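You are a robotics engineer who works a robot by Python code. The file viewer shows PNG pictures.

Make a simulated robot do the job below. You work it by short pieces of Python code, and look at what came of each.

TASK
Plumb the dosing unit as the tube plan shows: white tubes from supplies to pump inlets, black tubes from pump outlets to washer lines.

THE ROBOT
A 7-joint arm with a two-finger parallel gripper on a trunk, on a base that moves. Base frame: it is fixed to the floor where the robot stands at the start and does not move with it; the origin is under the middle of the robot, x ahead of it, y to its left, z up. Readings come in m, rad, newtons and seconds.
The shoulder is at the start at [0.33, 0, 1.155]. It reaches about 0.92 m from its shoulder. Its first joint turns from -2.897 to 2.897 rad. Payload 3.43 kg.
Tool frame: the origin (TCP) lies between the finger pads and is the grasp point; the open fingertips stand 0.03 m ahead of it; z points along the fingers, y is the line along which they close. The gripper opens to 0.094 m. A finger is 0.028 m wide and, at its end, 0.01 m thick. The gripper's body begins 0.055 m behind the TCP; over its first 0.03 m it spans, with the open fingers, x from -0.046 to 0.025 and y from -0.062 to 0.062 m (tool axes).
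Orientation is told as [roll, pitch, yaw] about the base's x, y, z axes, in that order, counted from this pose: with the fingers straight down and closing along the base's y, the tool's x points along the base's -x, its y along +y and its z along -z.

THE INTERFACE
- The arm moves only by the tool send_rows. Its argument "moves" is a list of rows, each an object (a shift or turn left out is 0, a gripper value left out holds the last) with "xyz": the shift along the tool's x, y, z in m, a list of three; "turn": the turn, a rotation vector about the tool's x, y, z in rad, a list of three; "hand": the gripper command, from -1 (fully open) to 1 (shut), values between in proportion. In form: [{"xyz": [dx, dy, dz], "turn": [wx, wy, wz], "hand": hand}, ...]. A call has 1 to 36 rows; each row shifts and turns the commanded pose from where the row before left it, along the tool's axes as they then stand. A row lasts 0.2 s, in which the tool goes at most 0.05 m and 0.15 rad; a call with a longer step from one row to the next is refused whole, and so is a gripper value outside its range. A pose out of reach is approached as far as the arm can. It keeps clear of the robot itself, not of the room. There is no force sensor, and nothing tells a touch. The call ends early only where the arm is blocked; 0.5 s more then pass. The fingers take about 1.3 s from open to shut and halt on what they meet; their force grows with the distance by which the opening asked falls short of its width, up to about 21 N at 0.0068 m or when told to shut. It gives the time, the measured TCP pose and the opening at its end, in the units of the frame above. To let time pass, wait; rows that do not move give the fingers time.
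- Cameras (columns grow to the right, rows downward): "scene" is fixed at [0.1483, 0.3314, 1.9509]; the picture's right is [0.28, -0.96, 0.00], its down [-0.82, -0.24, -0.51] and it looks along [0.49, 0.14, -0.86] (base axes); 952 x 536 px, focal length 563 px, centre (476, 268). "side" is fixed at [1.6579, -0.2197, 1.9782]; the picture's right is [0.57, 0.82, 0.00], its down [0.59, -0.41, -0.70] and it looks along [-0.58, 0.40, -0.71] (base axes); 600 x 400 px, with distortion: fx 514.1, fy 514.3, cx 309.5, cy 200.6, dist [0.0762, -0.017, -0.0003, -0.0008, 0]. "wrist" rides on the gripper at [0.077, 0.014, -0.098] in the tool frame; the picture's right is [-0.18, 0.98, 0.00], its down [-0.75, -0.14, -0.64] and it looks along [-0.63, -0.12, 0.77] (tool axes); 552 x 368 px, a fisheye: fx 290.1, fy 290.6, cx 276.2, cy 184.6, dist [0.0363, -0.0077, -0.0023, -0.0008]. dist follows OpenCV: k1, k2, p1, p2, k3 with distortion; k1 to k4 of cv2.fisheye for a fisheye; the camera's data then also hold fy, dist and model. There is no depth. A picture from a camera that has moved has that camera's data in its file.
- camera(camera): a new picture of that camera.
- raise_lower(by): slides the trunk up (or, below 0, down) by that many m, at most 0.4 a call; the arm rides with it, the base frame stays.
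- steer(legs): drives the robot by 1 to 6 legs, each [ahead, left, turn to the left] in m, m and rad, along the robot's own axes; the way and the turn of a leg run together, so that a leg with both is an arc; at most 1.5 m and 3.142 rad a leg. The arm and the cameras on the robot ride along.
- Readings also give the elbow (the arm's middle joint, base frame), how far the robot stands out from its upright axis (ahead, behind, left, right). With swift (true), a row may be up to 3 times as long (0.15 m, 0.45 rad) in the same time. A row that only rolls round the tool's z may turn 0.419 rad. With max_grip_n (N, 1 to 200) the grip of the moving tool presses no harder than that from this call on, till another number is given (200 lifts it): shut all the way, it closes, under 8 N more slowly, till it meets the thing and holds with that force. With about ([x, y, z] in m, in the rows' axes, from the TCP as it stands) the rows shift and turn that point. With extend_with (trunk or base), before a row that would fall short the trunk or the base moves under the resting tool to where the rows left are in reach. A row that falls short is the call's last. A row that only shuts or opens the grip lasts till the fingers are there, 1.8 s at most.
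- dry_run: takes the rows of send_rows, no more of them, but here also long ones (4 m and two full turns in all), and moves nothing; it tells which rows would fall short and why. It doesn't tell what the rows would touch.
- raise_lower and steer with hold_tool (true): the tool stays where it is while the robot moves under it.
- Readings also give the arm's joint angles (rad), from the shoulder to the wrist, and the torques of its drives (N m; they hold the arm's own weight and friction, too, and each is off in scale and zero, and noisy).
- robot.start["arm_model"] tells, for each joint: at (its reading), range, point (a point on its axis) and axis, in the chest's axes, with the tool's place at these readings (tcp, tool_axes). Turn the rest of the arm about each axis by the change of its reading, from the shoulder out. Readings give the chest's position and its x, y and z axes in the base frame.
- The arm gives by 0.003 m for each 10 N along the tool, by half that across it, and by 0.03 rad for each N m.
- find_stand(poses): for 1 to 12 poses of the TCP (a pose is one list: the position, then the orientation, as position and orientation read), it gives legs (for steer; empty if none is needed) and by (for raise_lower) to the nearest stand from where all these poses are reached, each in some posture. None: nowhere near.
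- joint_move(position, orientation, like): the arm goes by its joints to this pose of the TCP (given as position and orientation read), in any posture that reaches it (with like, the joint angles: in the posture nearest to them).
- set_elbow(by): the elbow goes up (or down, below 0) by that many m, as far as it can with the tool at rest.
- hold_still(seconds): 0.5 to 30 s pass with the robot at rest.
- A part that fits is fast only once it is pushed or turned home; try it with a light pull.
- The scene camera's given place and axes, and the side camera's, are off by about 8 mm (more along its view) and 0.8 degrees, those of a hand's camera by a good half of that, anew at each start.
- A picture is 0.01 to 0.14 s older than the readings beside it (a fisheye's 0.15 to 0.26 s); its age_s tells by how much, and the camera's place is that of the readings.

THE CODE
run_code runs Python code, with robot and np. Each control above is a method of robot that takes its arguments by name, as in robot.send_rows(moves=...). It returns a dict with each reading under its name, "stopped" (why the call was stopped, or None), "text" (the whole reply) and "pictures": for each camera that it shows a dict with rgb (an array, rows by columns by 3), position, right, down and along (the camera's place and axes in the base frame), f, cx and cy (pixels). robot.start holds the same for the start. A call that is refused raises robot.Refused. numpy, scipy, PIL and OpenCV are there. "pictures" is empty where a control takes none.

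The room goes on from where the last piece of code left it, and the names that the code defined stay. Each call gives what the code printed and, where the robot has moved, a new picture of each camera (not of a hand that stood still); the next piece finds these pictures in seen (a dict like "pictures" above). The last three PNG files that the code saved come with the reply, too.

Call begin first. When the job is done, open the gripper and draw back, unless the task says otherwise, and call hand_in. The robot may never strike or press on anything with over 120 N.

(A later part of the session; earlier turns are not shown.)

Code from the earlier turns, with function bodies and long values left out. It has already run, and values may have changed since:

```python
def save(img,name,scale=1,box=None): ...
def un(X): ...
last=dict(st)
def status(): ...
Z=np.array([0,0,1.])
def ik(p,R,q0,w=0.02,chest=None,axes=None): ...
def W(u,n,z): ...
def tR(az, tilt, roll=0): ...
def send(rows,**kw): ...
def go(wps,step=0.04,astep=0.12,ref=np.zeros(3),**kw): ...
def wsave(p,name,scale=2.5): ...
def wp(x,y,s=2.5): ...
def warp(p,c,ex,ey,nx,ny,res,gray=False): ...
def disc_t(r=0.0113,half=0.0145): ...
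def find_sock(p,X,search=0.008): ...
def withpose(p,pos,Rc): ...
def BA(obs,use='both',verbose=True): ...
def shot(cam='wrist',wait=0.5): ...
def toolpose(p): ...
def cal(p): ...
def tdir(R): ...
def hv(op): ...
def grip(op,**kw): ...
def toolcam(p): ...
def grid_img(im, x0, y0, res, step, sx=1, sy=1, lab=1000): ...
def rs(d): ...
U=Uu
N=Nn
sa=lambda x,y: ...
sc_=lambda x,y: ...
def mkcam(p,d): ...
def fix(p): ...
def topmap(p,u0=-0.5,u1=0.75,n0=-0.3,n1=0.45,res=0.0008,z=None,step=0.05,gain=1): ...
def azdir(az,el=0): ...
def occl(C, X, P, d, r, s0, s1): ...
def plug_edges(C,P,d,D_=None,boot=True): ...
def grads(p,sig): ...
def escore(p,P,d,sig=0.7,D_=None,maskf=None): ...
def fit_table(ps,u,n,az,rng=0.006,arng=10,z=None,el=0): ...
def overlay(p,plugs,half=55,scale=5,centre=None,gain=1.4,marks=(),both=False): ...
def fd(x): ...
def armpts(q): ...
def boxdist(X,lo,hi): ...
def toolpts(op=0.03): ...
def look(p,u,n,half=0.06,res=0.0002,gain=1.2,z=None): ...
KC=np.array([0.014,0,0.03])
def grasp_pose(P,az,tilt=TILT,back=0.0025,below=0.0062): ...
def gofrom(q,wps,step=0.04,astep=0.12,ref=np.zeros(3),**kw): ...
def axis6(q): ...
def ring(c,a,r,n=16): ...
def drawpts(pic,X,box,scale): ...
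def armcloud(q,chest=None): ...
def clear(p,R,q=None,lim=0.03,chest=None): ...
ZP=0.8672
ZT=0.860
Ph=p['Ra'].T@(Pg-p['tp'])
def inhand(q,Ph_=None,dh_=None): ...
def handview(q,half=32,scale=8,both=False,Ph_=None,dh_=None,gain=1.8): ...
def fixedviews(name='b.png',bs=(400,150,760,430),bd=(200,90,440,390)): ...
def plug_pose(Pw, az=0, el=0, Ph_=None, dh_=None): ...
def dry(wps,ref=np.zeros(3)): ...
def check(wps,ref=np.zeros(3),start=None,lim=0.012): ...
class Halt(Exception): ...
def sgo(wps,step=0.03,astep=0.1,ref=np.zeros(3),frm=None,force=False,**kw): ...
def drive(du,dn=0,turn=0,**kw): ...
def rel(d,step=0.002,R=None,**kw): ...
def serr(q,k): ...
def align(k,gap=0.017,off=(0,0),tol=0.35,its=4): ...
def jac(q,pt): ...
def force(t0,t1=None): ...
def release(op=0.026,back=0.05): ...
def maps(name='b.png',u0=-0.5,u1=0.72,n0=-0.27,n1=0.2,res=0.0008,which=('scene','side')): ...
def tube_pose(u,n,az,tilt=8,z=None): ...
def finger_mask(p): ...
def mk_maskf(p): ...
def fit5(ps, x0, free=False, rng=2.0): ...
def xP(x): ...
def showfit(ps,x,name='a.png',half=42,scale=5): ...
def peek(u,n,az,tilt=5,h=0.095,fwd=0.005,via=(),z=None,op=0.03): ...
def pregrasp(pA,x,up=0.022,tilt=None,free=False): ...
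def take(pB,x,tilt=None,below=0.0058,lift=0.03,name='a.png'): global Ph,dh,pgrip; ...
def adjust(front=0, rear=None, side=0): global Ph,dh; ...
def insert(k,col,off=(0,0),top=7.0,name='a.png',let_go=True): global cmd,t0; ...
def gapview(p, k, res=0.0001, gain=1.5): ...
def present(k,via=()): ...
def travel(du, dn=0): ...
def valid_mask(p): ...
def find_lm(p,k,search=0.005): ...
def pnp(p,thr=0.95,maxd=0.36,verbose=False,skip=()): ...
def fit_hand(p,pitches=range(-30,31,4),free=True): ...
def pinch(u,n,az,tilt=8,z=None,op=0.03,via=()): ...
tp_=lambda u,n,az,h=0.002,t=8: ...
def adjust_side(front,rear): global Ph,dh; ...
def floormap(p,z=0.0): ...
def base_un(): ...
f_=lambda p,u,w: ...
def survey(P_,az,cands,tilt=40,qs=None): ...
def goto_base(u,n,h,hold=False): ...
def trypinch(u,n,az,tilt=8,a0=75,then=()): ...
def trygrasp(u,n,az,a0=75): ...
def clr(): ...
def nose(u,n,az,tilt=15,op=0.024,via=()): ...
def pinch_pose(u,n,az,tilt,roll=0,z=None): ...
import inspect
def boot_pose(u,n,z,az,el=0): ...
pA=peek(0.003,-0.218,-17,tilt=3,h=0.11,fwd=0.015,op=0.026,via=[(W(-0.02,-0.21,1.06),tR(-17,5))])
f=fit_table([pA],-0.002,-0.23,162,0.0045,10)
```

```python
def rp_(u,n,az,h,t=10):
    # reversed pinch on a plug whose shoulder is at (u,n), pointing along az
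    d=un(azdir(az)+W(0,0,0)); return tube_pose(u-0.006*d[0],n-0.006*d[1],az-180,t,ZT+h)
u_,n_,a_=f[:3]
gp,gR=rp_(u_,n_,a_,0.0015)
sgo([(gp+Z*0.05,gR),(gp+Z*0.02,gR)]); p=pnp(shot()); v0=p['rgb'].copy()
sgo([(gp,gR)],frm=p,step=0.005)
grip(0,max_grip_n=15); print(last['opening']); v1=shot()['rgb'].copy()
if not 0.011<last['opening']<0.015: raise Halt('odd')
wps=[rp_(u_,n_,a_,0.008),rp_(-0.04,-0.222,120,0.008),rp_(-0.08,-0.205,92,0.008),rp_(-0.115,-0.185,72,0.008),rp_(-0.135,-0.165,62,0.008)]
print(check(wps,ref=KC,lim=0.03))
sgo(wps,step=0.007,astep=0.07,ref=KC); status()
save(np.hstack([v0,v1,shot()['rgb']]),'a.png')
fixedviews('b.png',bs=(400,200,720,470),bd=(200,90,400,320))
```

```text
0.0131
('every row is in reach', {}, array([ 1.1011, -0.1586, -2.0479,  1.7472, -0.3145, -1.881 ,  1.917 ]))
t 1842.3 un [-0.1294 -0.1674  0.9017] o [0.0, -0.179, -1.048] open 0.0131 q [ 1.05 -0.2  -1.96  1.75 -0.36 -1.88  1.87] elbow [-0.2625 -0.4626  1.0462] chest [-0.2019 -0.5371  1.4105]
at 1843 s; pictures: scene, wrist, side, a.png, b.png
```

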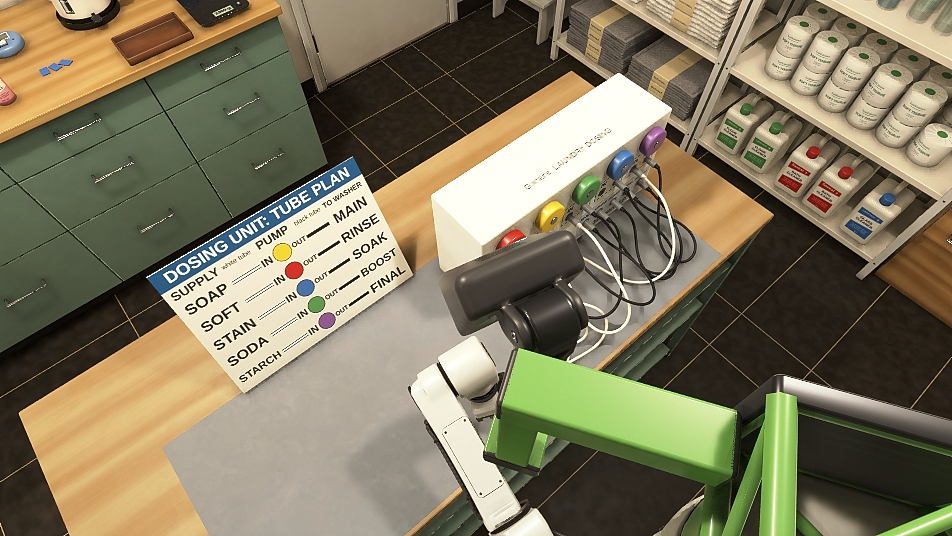

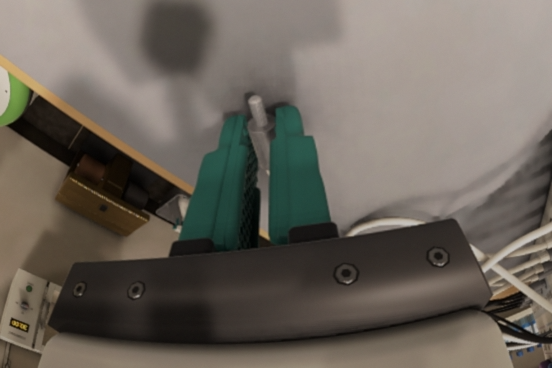

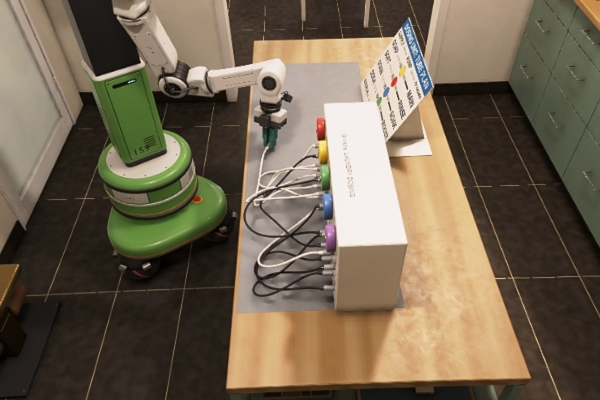

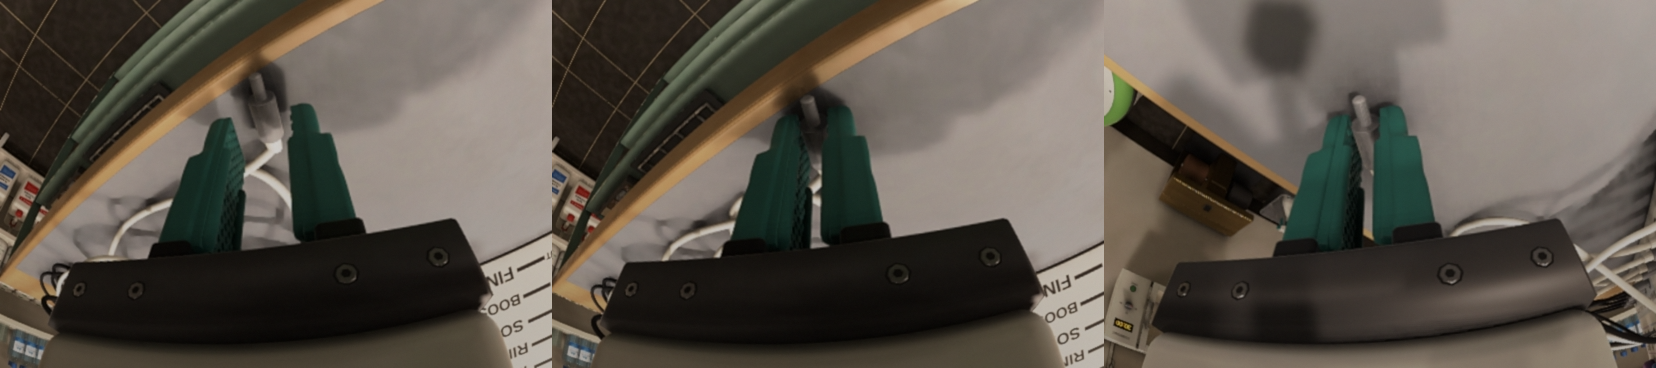

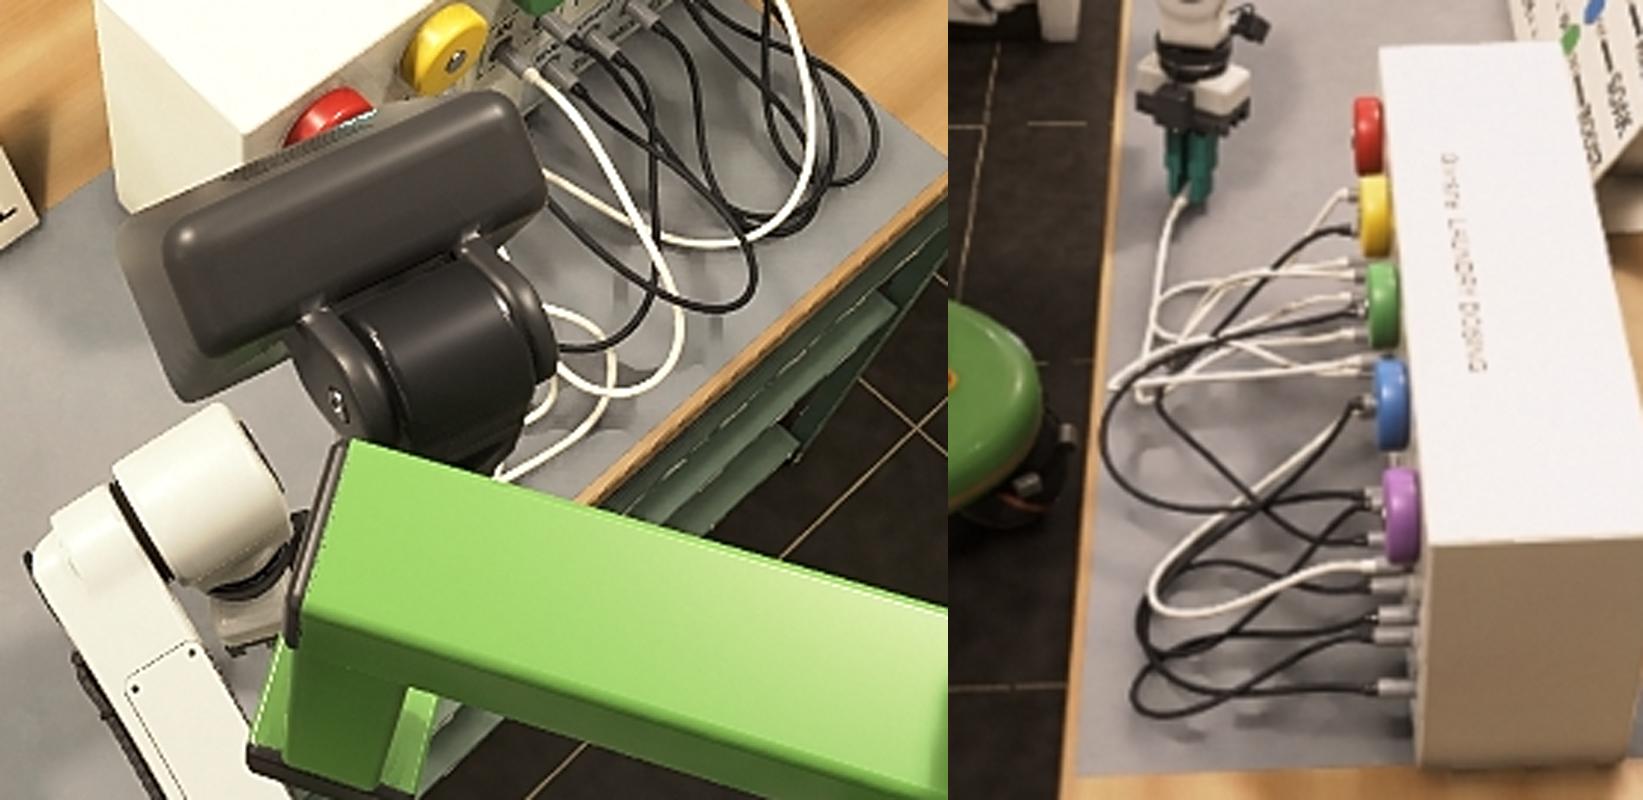

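```python
sgo([rp_(-0.135,-0.165,62,0.0016)],step=0.004,ref=KC); grip(0.028); rel(Z*0.06,step=0.012)
sgo([(W(-0.13,-0.17,1.0),tR(-60,5)),(W(-0.13,-0.17,1.0),tR(0,5)),(W(-0.13,-0.17,1.0),tR(62,5))],astep=0.14)
pA=peek(-0.132,-0.167,64,tilt=5,op=0.028); status()
save(look(pA,-0.1,-0.18,0.08,0.0002),'a.png')
```

```text
t 1852.2 un [-0.1353 -0.1669  0.9616] o [0.001, -0.087, 2.124] open 0.0281 q [ 1.16 -0.8  -1.48  1.87 -0.73 -1.76 -1.98] elbow [-0.3978 -0.355   1.149 ] chest [-0.202  -0.537   1.4101]
at 1852 s; pictures: scene, wrist, side, a.png
```

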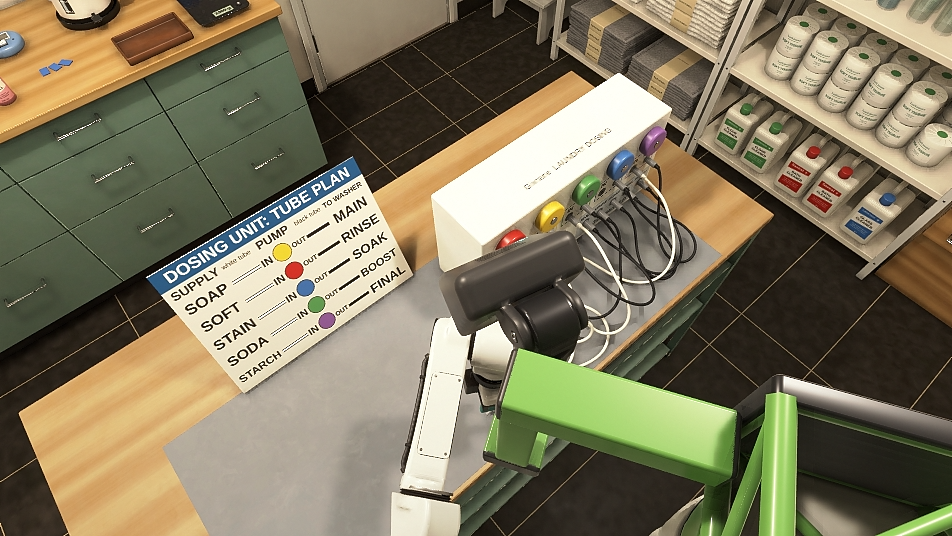

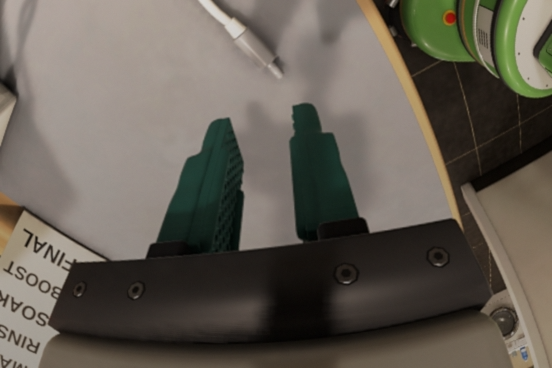

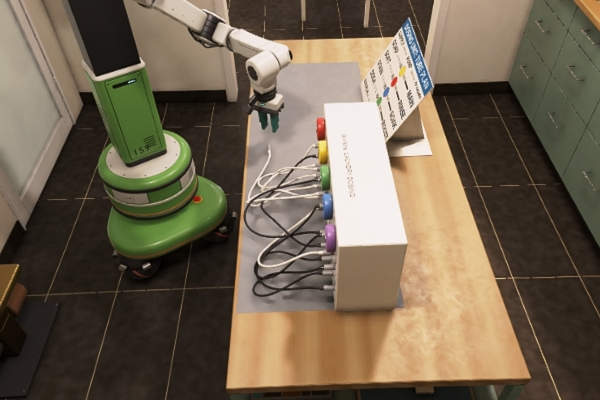

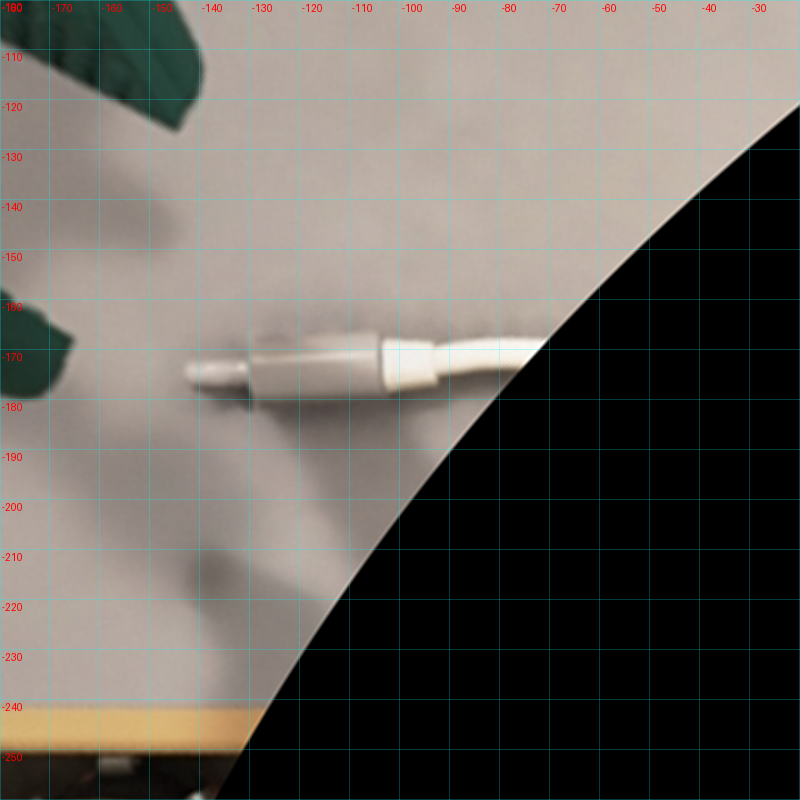

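```python
drive(0.2,0,hold_tool=True); status()
pA=peek(-0.130,-0.174,94,tilt=5,fwd=0.0,op=0.028); status()
f=fit_table([pA],-0.130,-0.174,94,0.0045,10); print(f)
save(look(pA,-0.11,-0.18,0.06,0.0002),'a.png')
gp,gR=grasp_pose(W(f[0],f[1],ZP),f[2],40)
print('tcp',un(gp),'cam',un(gp+gR@np.array([0.08,0.016,-0.104])),'wrist',un(gp+gR@np.array([0,0,-0.25])))
print(check([(gp+Z*0.05,gR),(gp,gR)],lim=0.05))
```

```text
t 1856.8 un [-0.1387 -0.165   0.9627] o [0.001, -0.087, 2.124] open 0.0281 q [ 0.71 -0.99 -1.38  1.82 -0.87 -1.56 -1.58] elbow [-0.3002 -0.4527  1.1959] chest [-0.0038 -0.5354  1.4073]
t 1858.8 un [-0.1309 -0.1754  0.9615] o [-0.001, -0.084, 2.645] open 0.0281 q [ 0.67 -0.83 -1.48  1.85 -0.76 -1.73 -2.  ] elbow [-0.2713 -0.4678  1.1577] chest [-0.0037 -0.5353  1.4074]
(np.float64(-0.12974226496171473), np.float64(-0.174153796750472), np.float64(94.42126465194335), np.float64(0.14402639941914236))
tcp [-0.0973 -0.1716  0.893 ] cam [ 0.0317 -0.1777  0.9212] wrist [ 0.0629 -0.1593  1.0845]
('every row is in reach', {'pumps-wrist': 0.036, 'table-cam': 0.034}, array([ 1.1717, -0.9219, -1.239 ,  1.6209, -0.4691, -1.9052, -2.4834]))
at 1859 s; pictures: scene, wrist, side, a.png
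```

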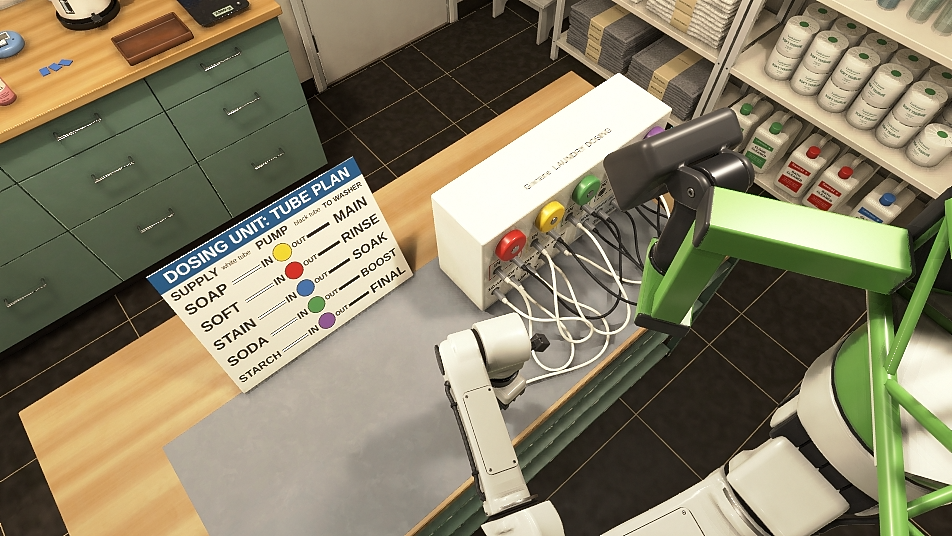

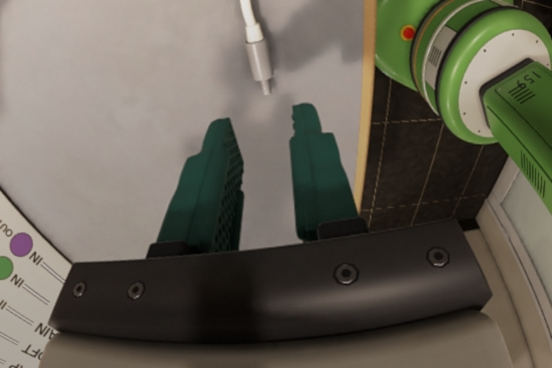

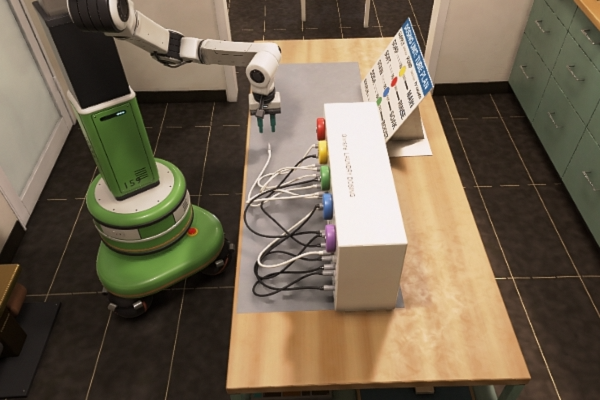

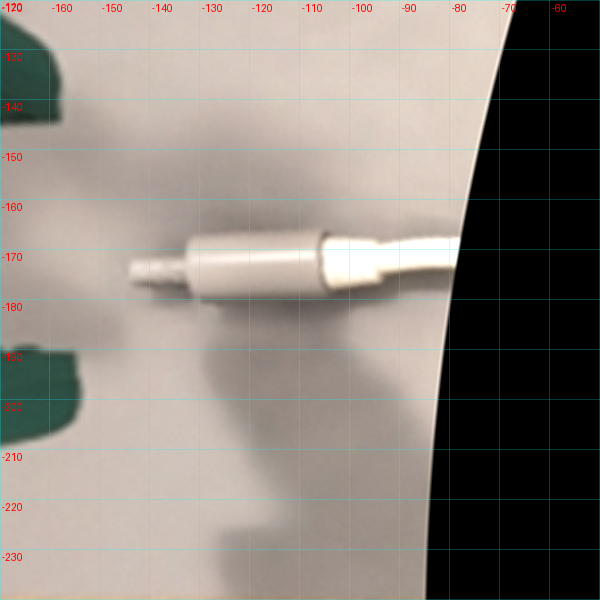

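```python
pB,x=pregrasp(pA,[f[0]*1000,f[1]*1000,ZP*1000,f[2],0]); status(); print(clr())
fixedviews('b.png',bs=(400,200,720,470),bd=(200,70,400,290))
```

```text
fit2 [-130.1 -173.7  866.5   93.5    1. ] 0.155
t 1861.4 un [-0.0972 -0.1701  0.9151] o [0.005, -0.701, 2.66] open 0.0281 q [ 1.16 -0.92 -1.28  1.67 -0.47 -1.97 -2.46] elbow [-0.2233 -0.345   1.1771] chest [-0.0036 -0.5353  1.4077]
{'pumps-wrist': 0.034}
at 1861 s; pictures: scene, wrist, side, a.png, b.png
```

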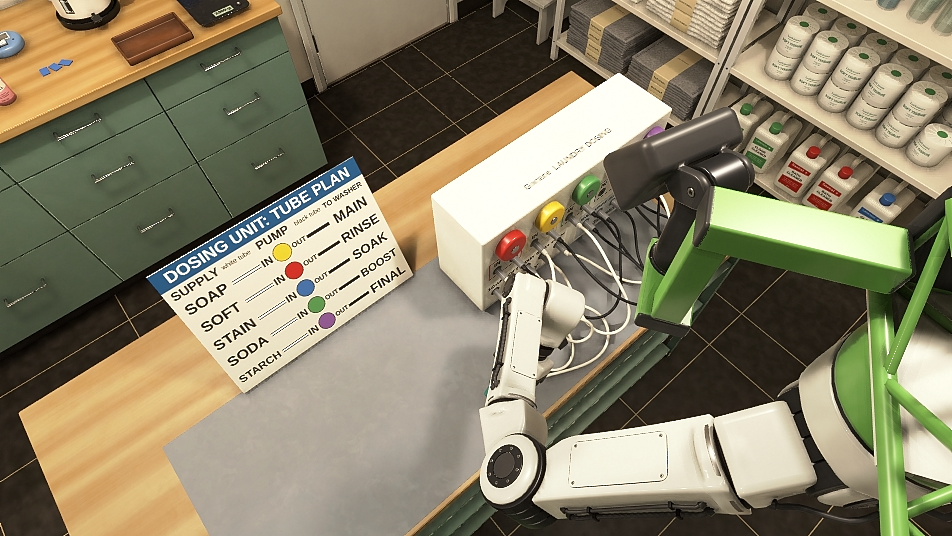

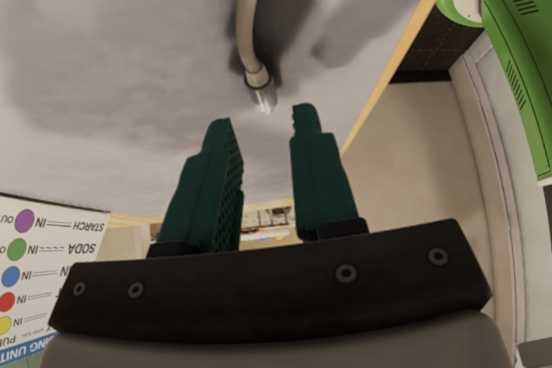

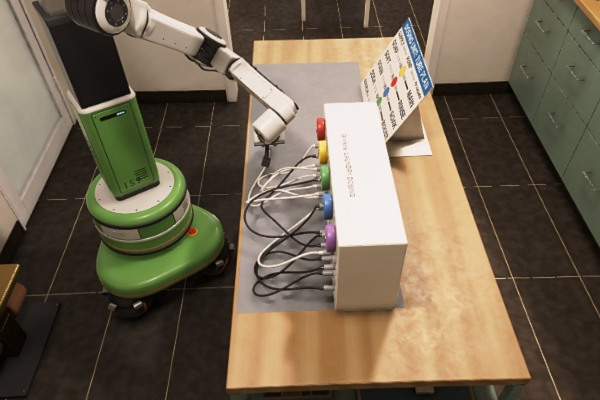

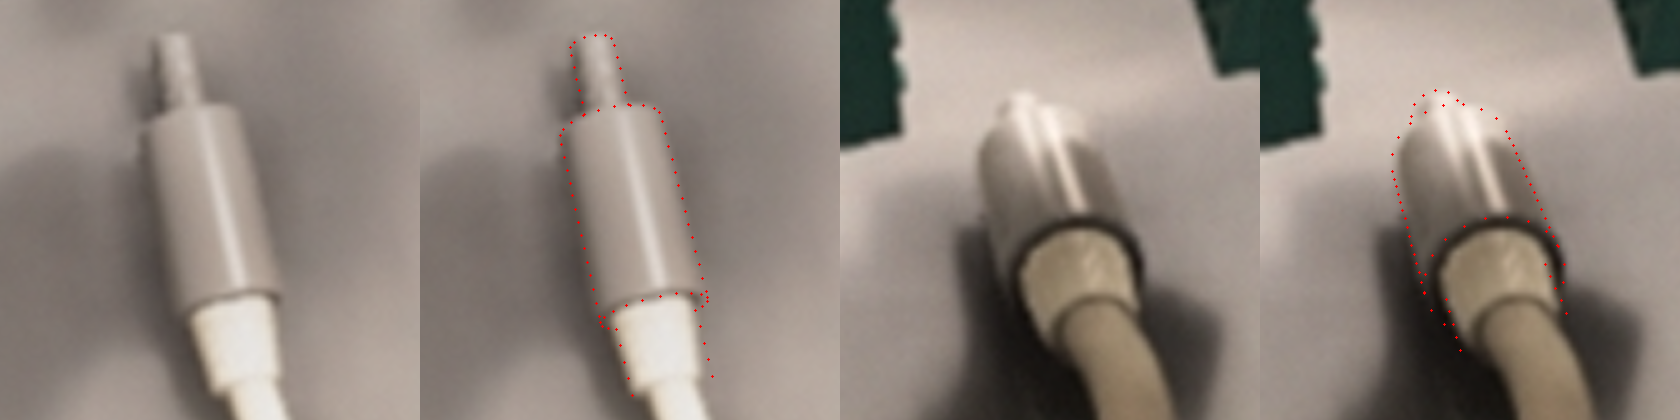

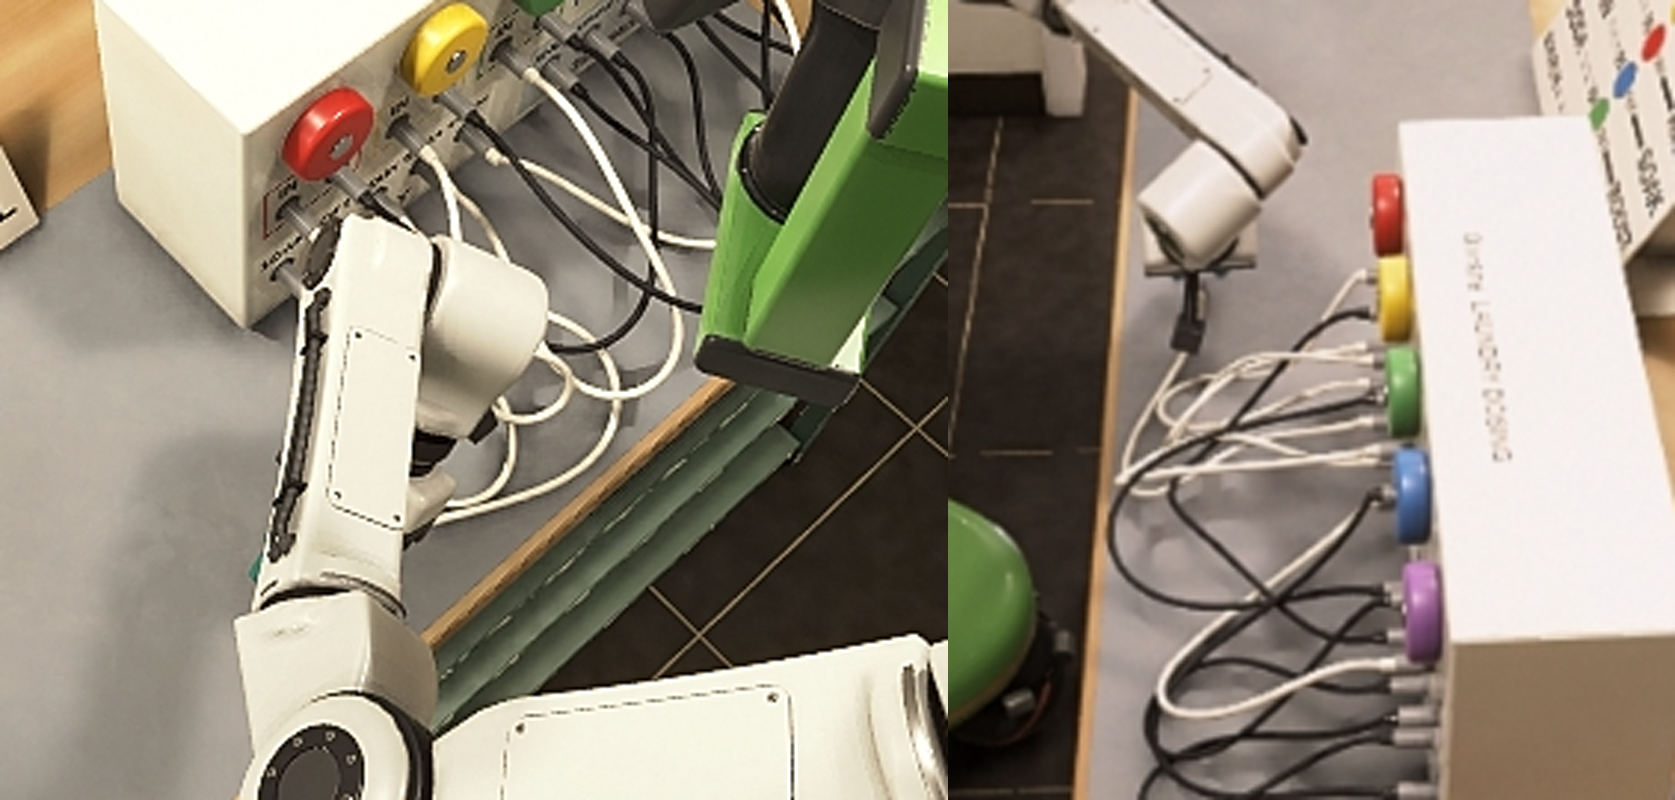

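```python
x=np.array([-130.0,-173.8,867.0,93.5,0.4]); p=take(pB,x,below=0.0063,lift=0.03,name='b.png'); status(); print(clr())
```

```text
Ph [-0.009   0.0005  0.04  ] dh [-0.7702  0.0005  0.6378]
opening 0.0131
t 1866.0 un [-0.0981 -0.172   0.923 ] o [-0.001, -0.699, 2.64] open 0.0131 q [ 1.14 -0.94 -1.26  1.71 -0.47 -1.97 -2.46] elbow [-0.2284 -0.3454  1.1823] chest [-0.0036 -0.5353  1.4074]
{'pumps-wrist': 0.039}
at 1866 s; pictures: scene, wrist, side, b.png
```

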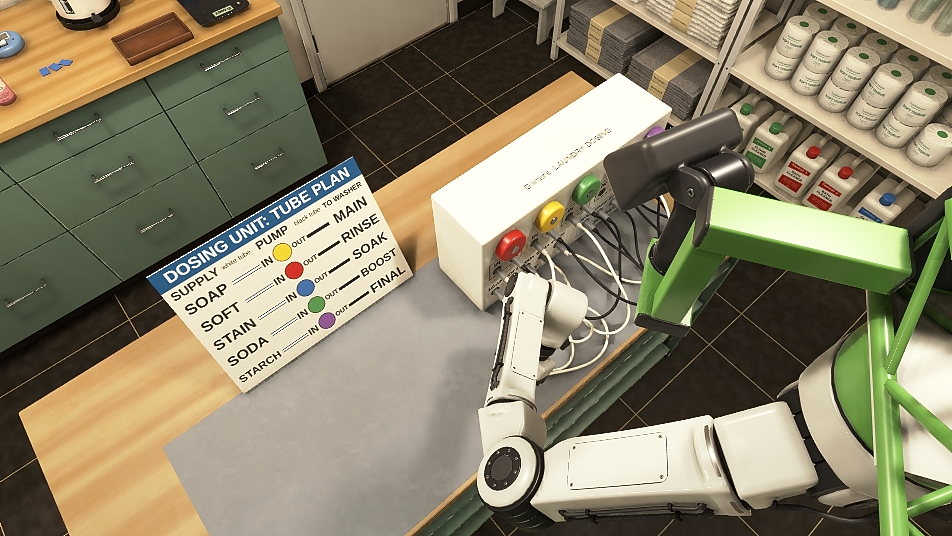

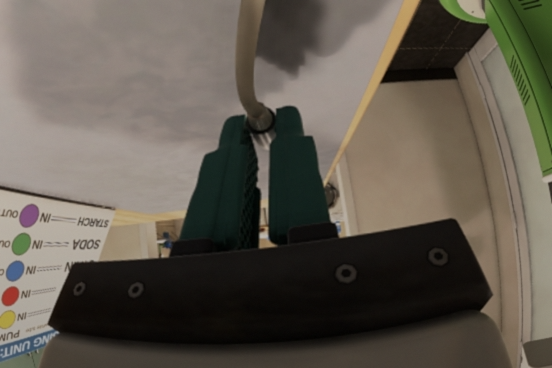

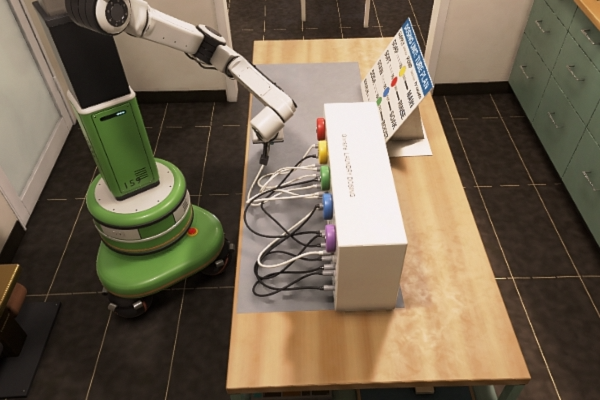

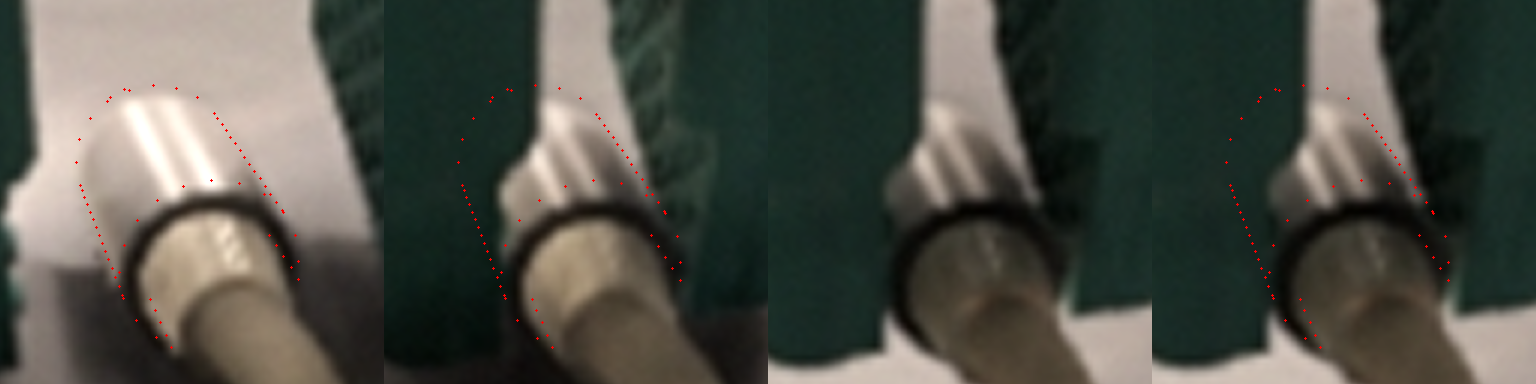

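```python
s=shot('side',0)
save(topmap(s,-1.3,1.0,-1.7,-0.1,0.002,z=0) if 'z' in inspect.signature(topmap).parameters else s['rgb'],'a.png')
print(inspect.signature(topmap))
for k,v in last.items():
    if 'robot' in k or 'stand' in k: print(k,v)
b=last['robot x, y, heading']; print('base centre',un(np.array([b[0],b[1],0])), 'U',U,'N',N)
```

```text
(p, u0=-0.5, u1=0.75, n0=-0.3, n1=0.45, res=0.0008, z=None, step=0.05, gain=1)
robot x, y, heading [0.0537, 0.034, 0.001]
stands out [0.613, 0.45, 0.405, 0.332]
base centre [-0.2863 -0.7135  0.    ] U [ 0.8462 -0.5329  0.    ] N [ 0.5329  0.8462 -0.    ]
at 1866 s; pictures: a.png
```

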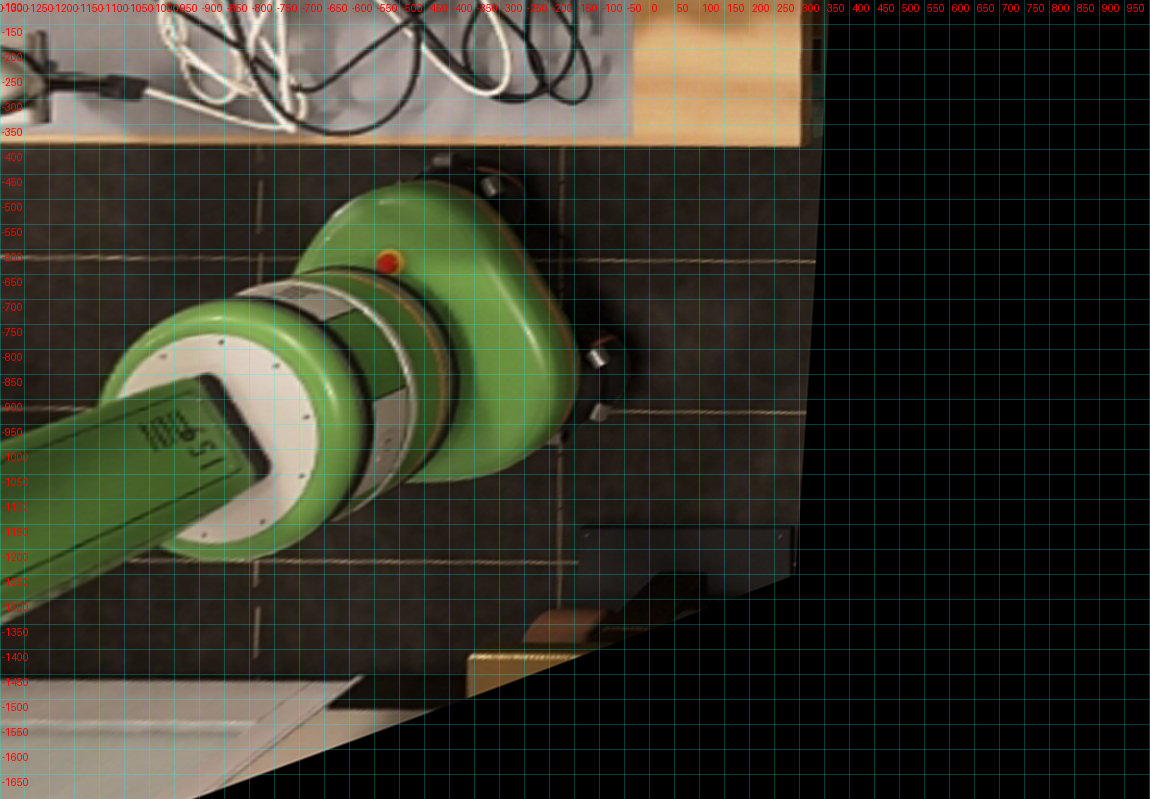

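```python
wps=[plug_pose(W(-0.13,-0.19,0.94),75),plug_pose(W(-0.11,-0.19,0.97),40),plug_pose(W(-0.08,-0.19,0.98),15)]
print(check(wps,ref=Ph,lim=0.04))
sgo(wps,step=0.015,astep=0.08,ref=Ph); status()
drive(-0.38,0,hold_tool=True); status(); print(clr())
wps=[plug_pose(W(-0.05,-0.25,0.98),5),plug_pose(W(0.0,-0.30,0.98),0)]
print(check(wps,ref=Ph,lim=0.04))
sgo(wps,step=0.015,astep=0.08,ref=Ph); status()
fixedviews('b.png',bs=(440,200,760,470),bd=(160,70,380,290))
```

```text
('every row is in reach', {}, array([ 0.6036, -1.1519, -0.9641,  2.4366, -0.1706, -1.3877, -1.3901]))
t 1870.2 un [-0.0696 -0.2218  1.0038] o [0.003, -0.694, 1.267] open 0.0131 q [ 0.38 -0.96 -0.98  2.44 -0.15 -1.38 -1.09] elbow [-0.2967 -0.5569  1.181 ] chest [-0.0036 -0.5354  1.4075]
t 1878.1 un [-0.0679 -0.222   1.0055] o [0.003, -0.694, 1.268] open 0.0131 q [ 0.88  0.15 -1.02  2.08  0.75 -1.73 -0.83] elbow [-0.301  -0.5293  1.0465] chest [-0.3816 -0.5342  1.4099]
{}
('every row is in reach', {}, array([ 1.0587,  0.1115, -0.8645,  2.0865,  0.7404, -1.7825, -0.893 ]))
t 1880.5 un [ 0.0006 -0.3316  1.0039] o [0.003, -0.695, 1.004] open 0.0131 q [ 1.03  0.11 -0.83  2.09  0.74 -1.78 -0.89] elbow [-0.3129 -0.5402  1.0436] chest [-0.3818 -0.5339  1.4099]
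at 1881 s; pictures: scene, wrist, side, b.png
```

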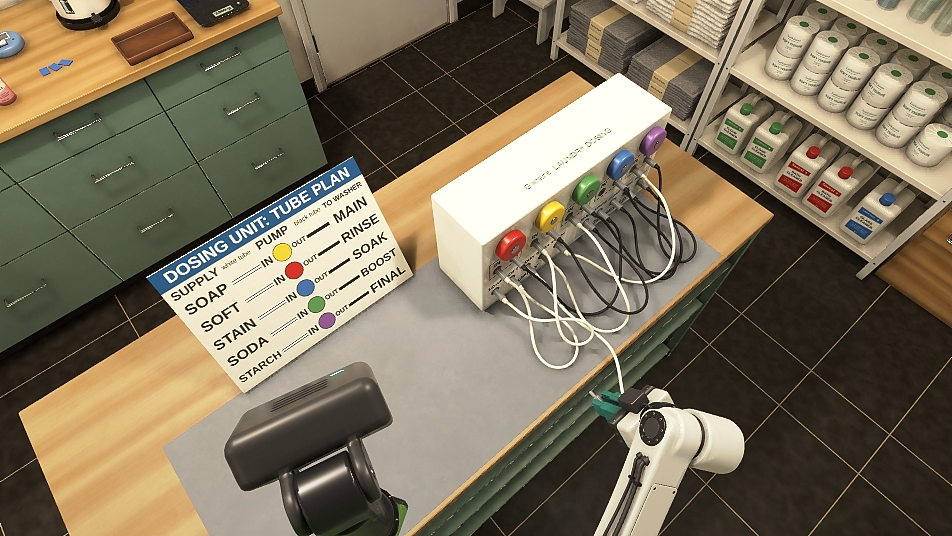

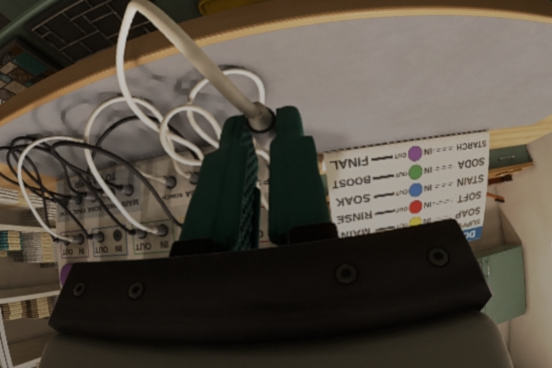

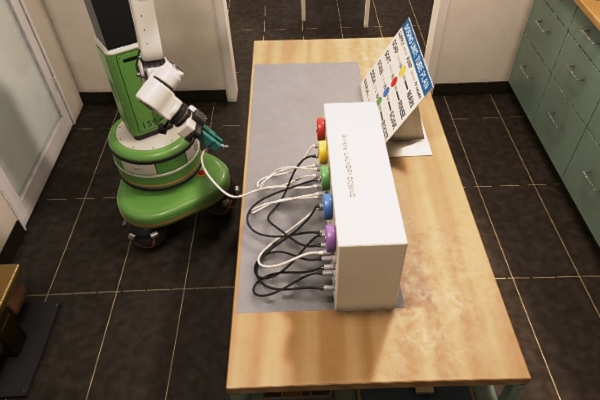

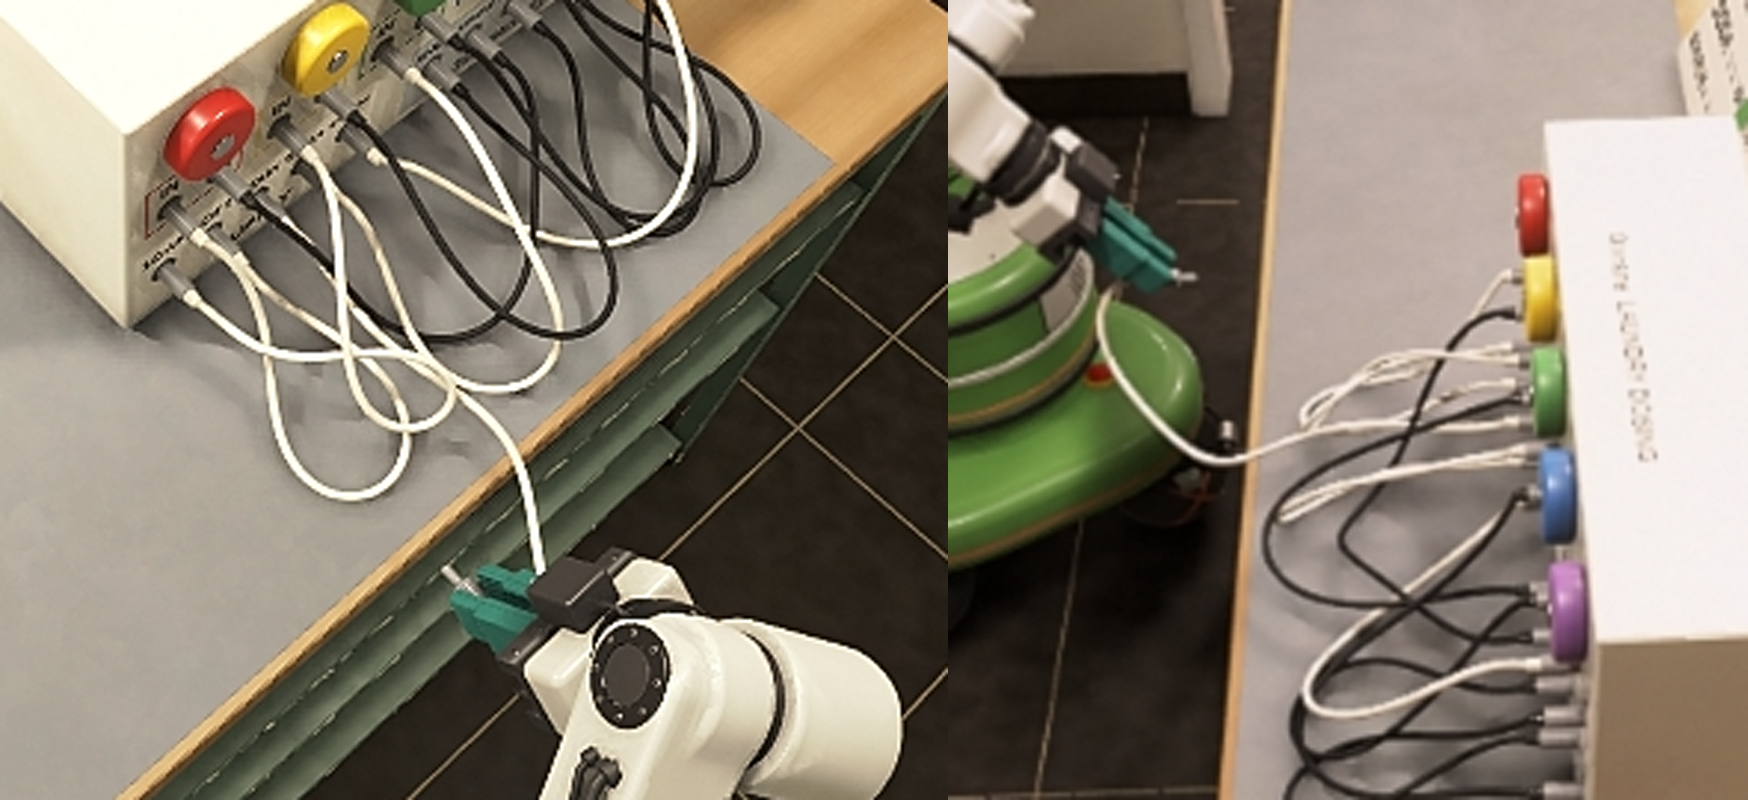

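```python
wps=[plug_pose(W(0.03,-0.335,0.92),-10)]
print(check(wps,ref=Ph,lim=0.04))
sgo(wps,step=0.012,astep=0.08,ref=Ph); status()
drive(0.13); status()
fixedviews('b.png',bs=(440,180,780,470),bd=(140,90,380,310))
maps('c.png',-0.1,0.55,-0.45,0.05,0.0007)
```

```text
('every row is in reach', {}, array([ 1.087 ,  0.0442, -0.7864,  1.9483,  0.6482, -1.6244, -0.9774]))
t 1882.4 un [ 0.0254 -0.3689  0.9431] o [-0.009, -0.689, 0.842] open 0.0131 q [ 1.08  0.04 -0.77  1.95  0.65 -1.63 -0.99] elbow [-0.3314 -0.5347  1.0388] chest [-0.3818 -0.5339  1.4099]
t 1884.1 un [ 0.1568 -0.37    0.9443] o [-0.009, -0.689, 0.841] open 0.0131 q [ 1.08  0.04 -0.77  1.96  0.65 -1.63 -0.98] elbow [-0.2014 -0.531   1.0405] chest [-0.2513 -0.5338  1.408 ]
at 1884 s; pictures: scene, wrist, side, b.png, c.png
```

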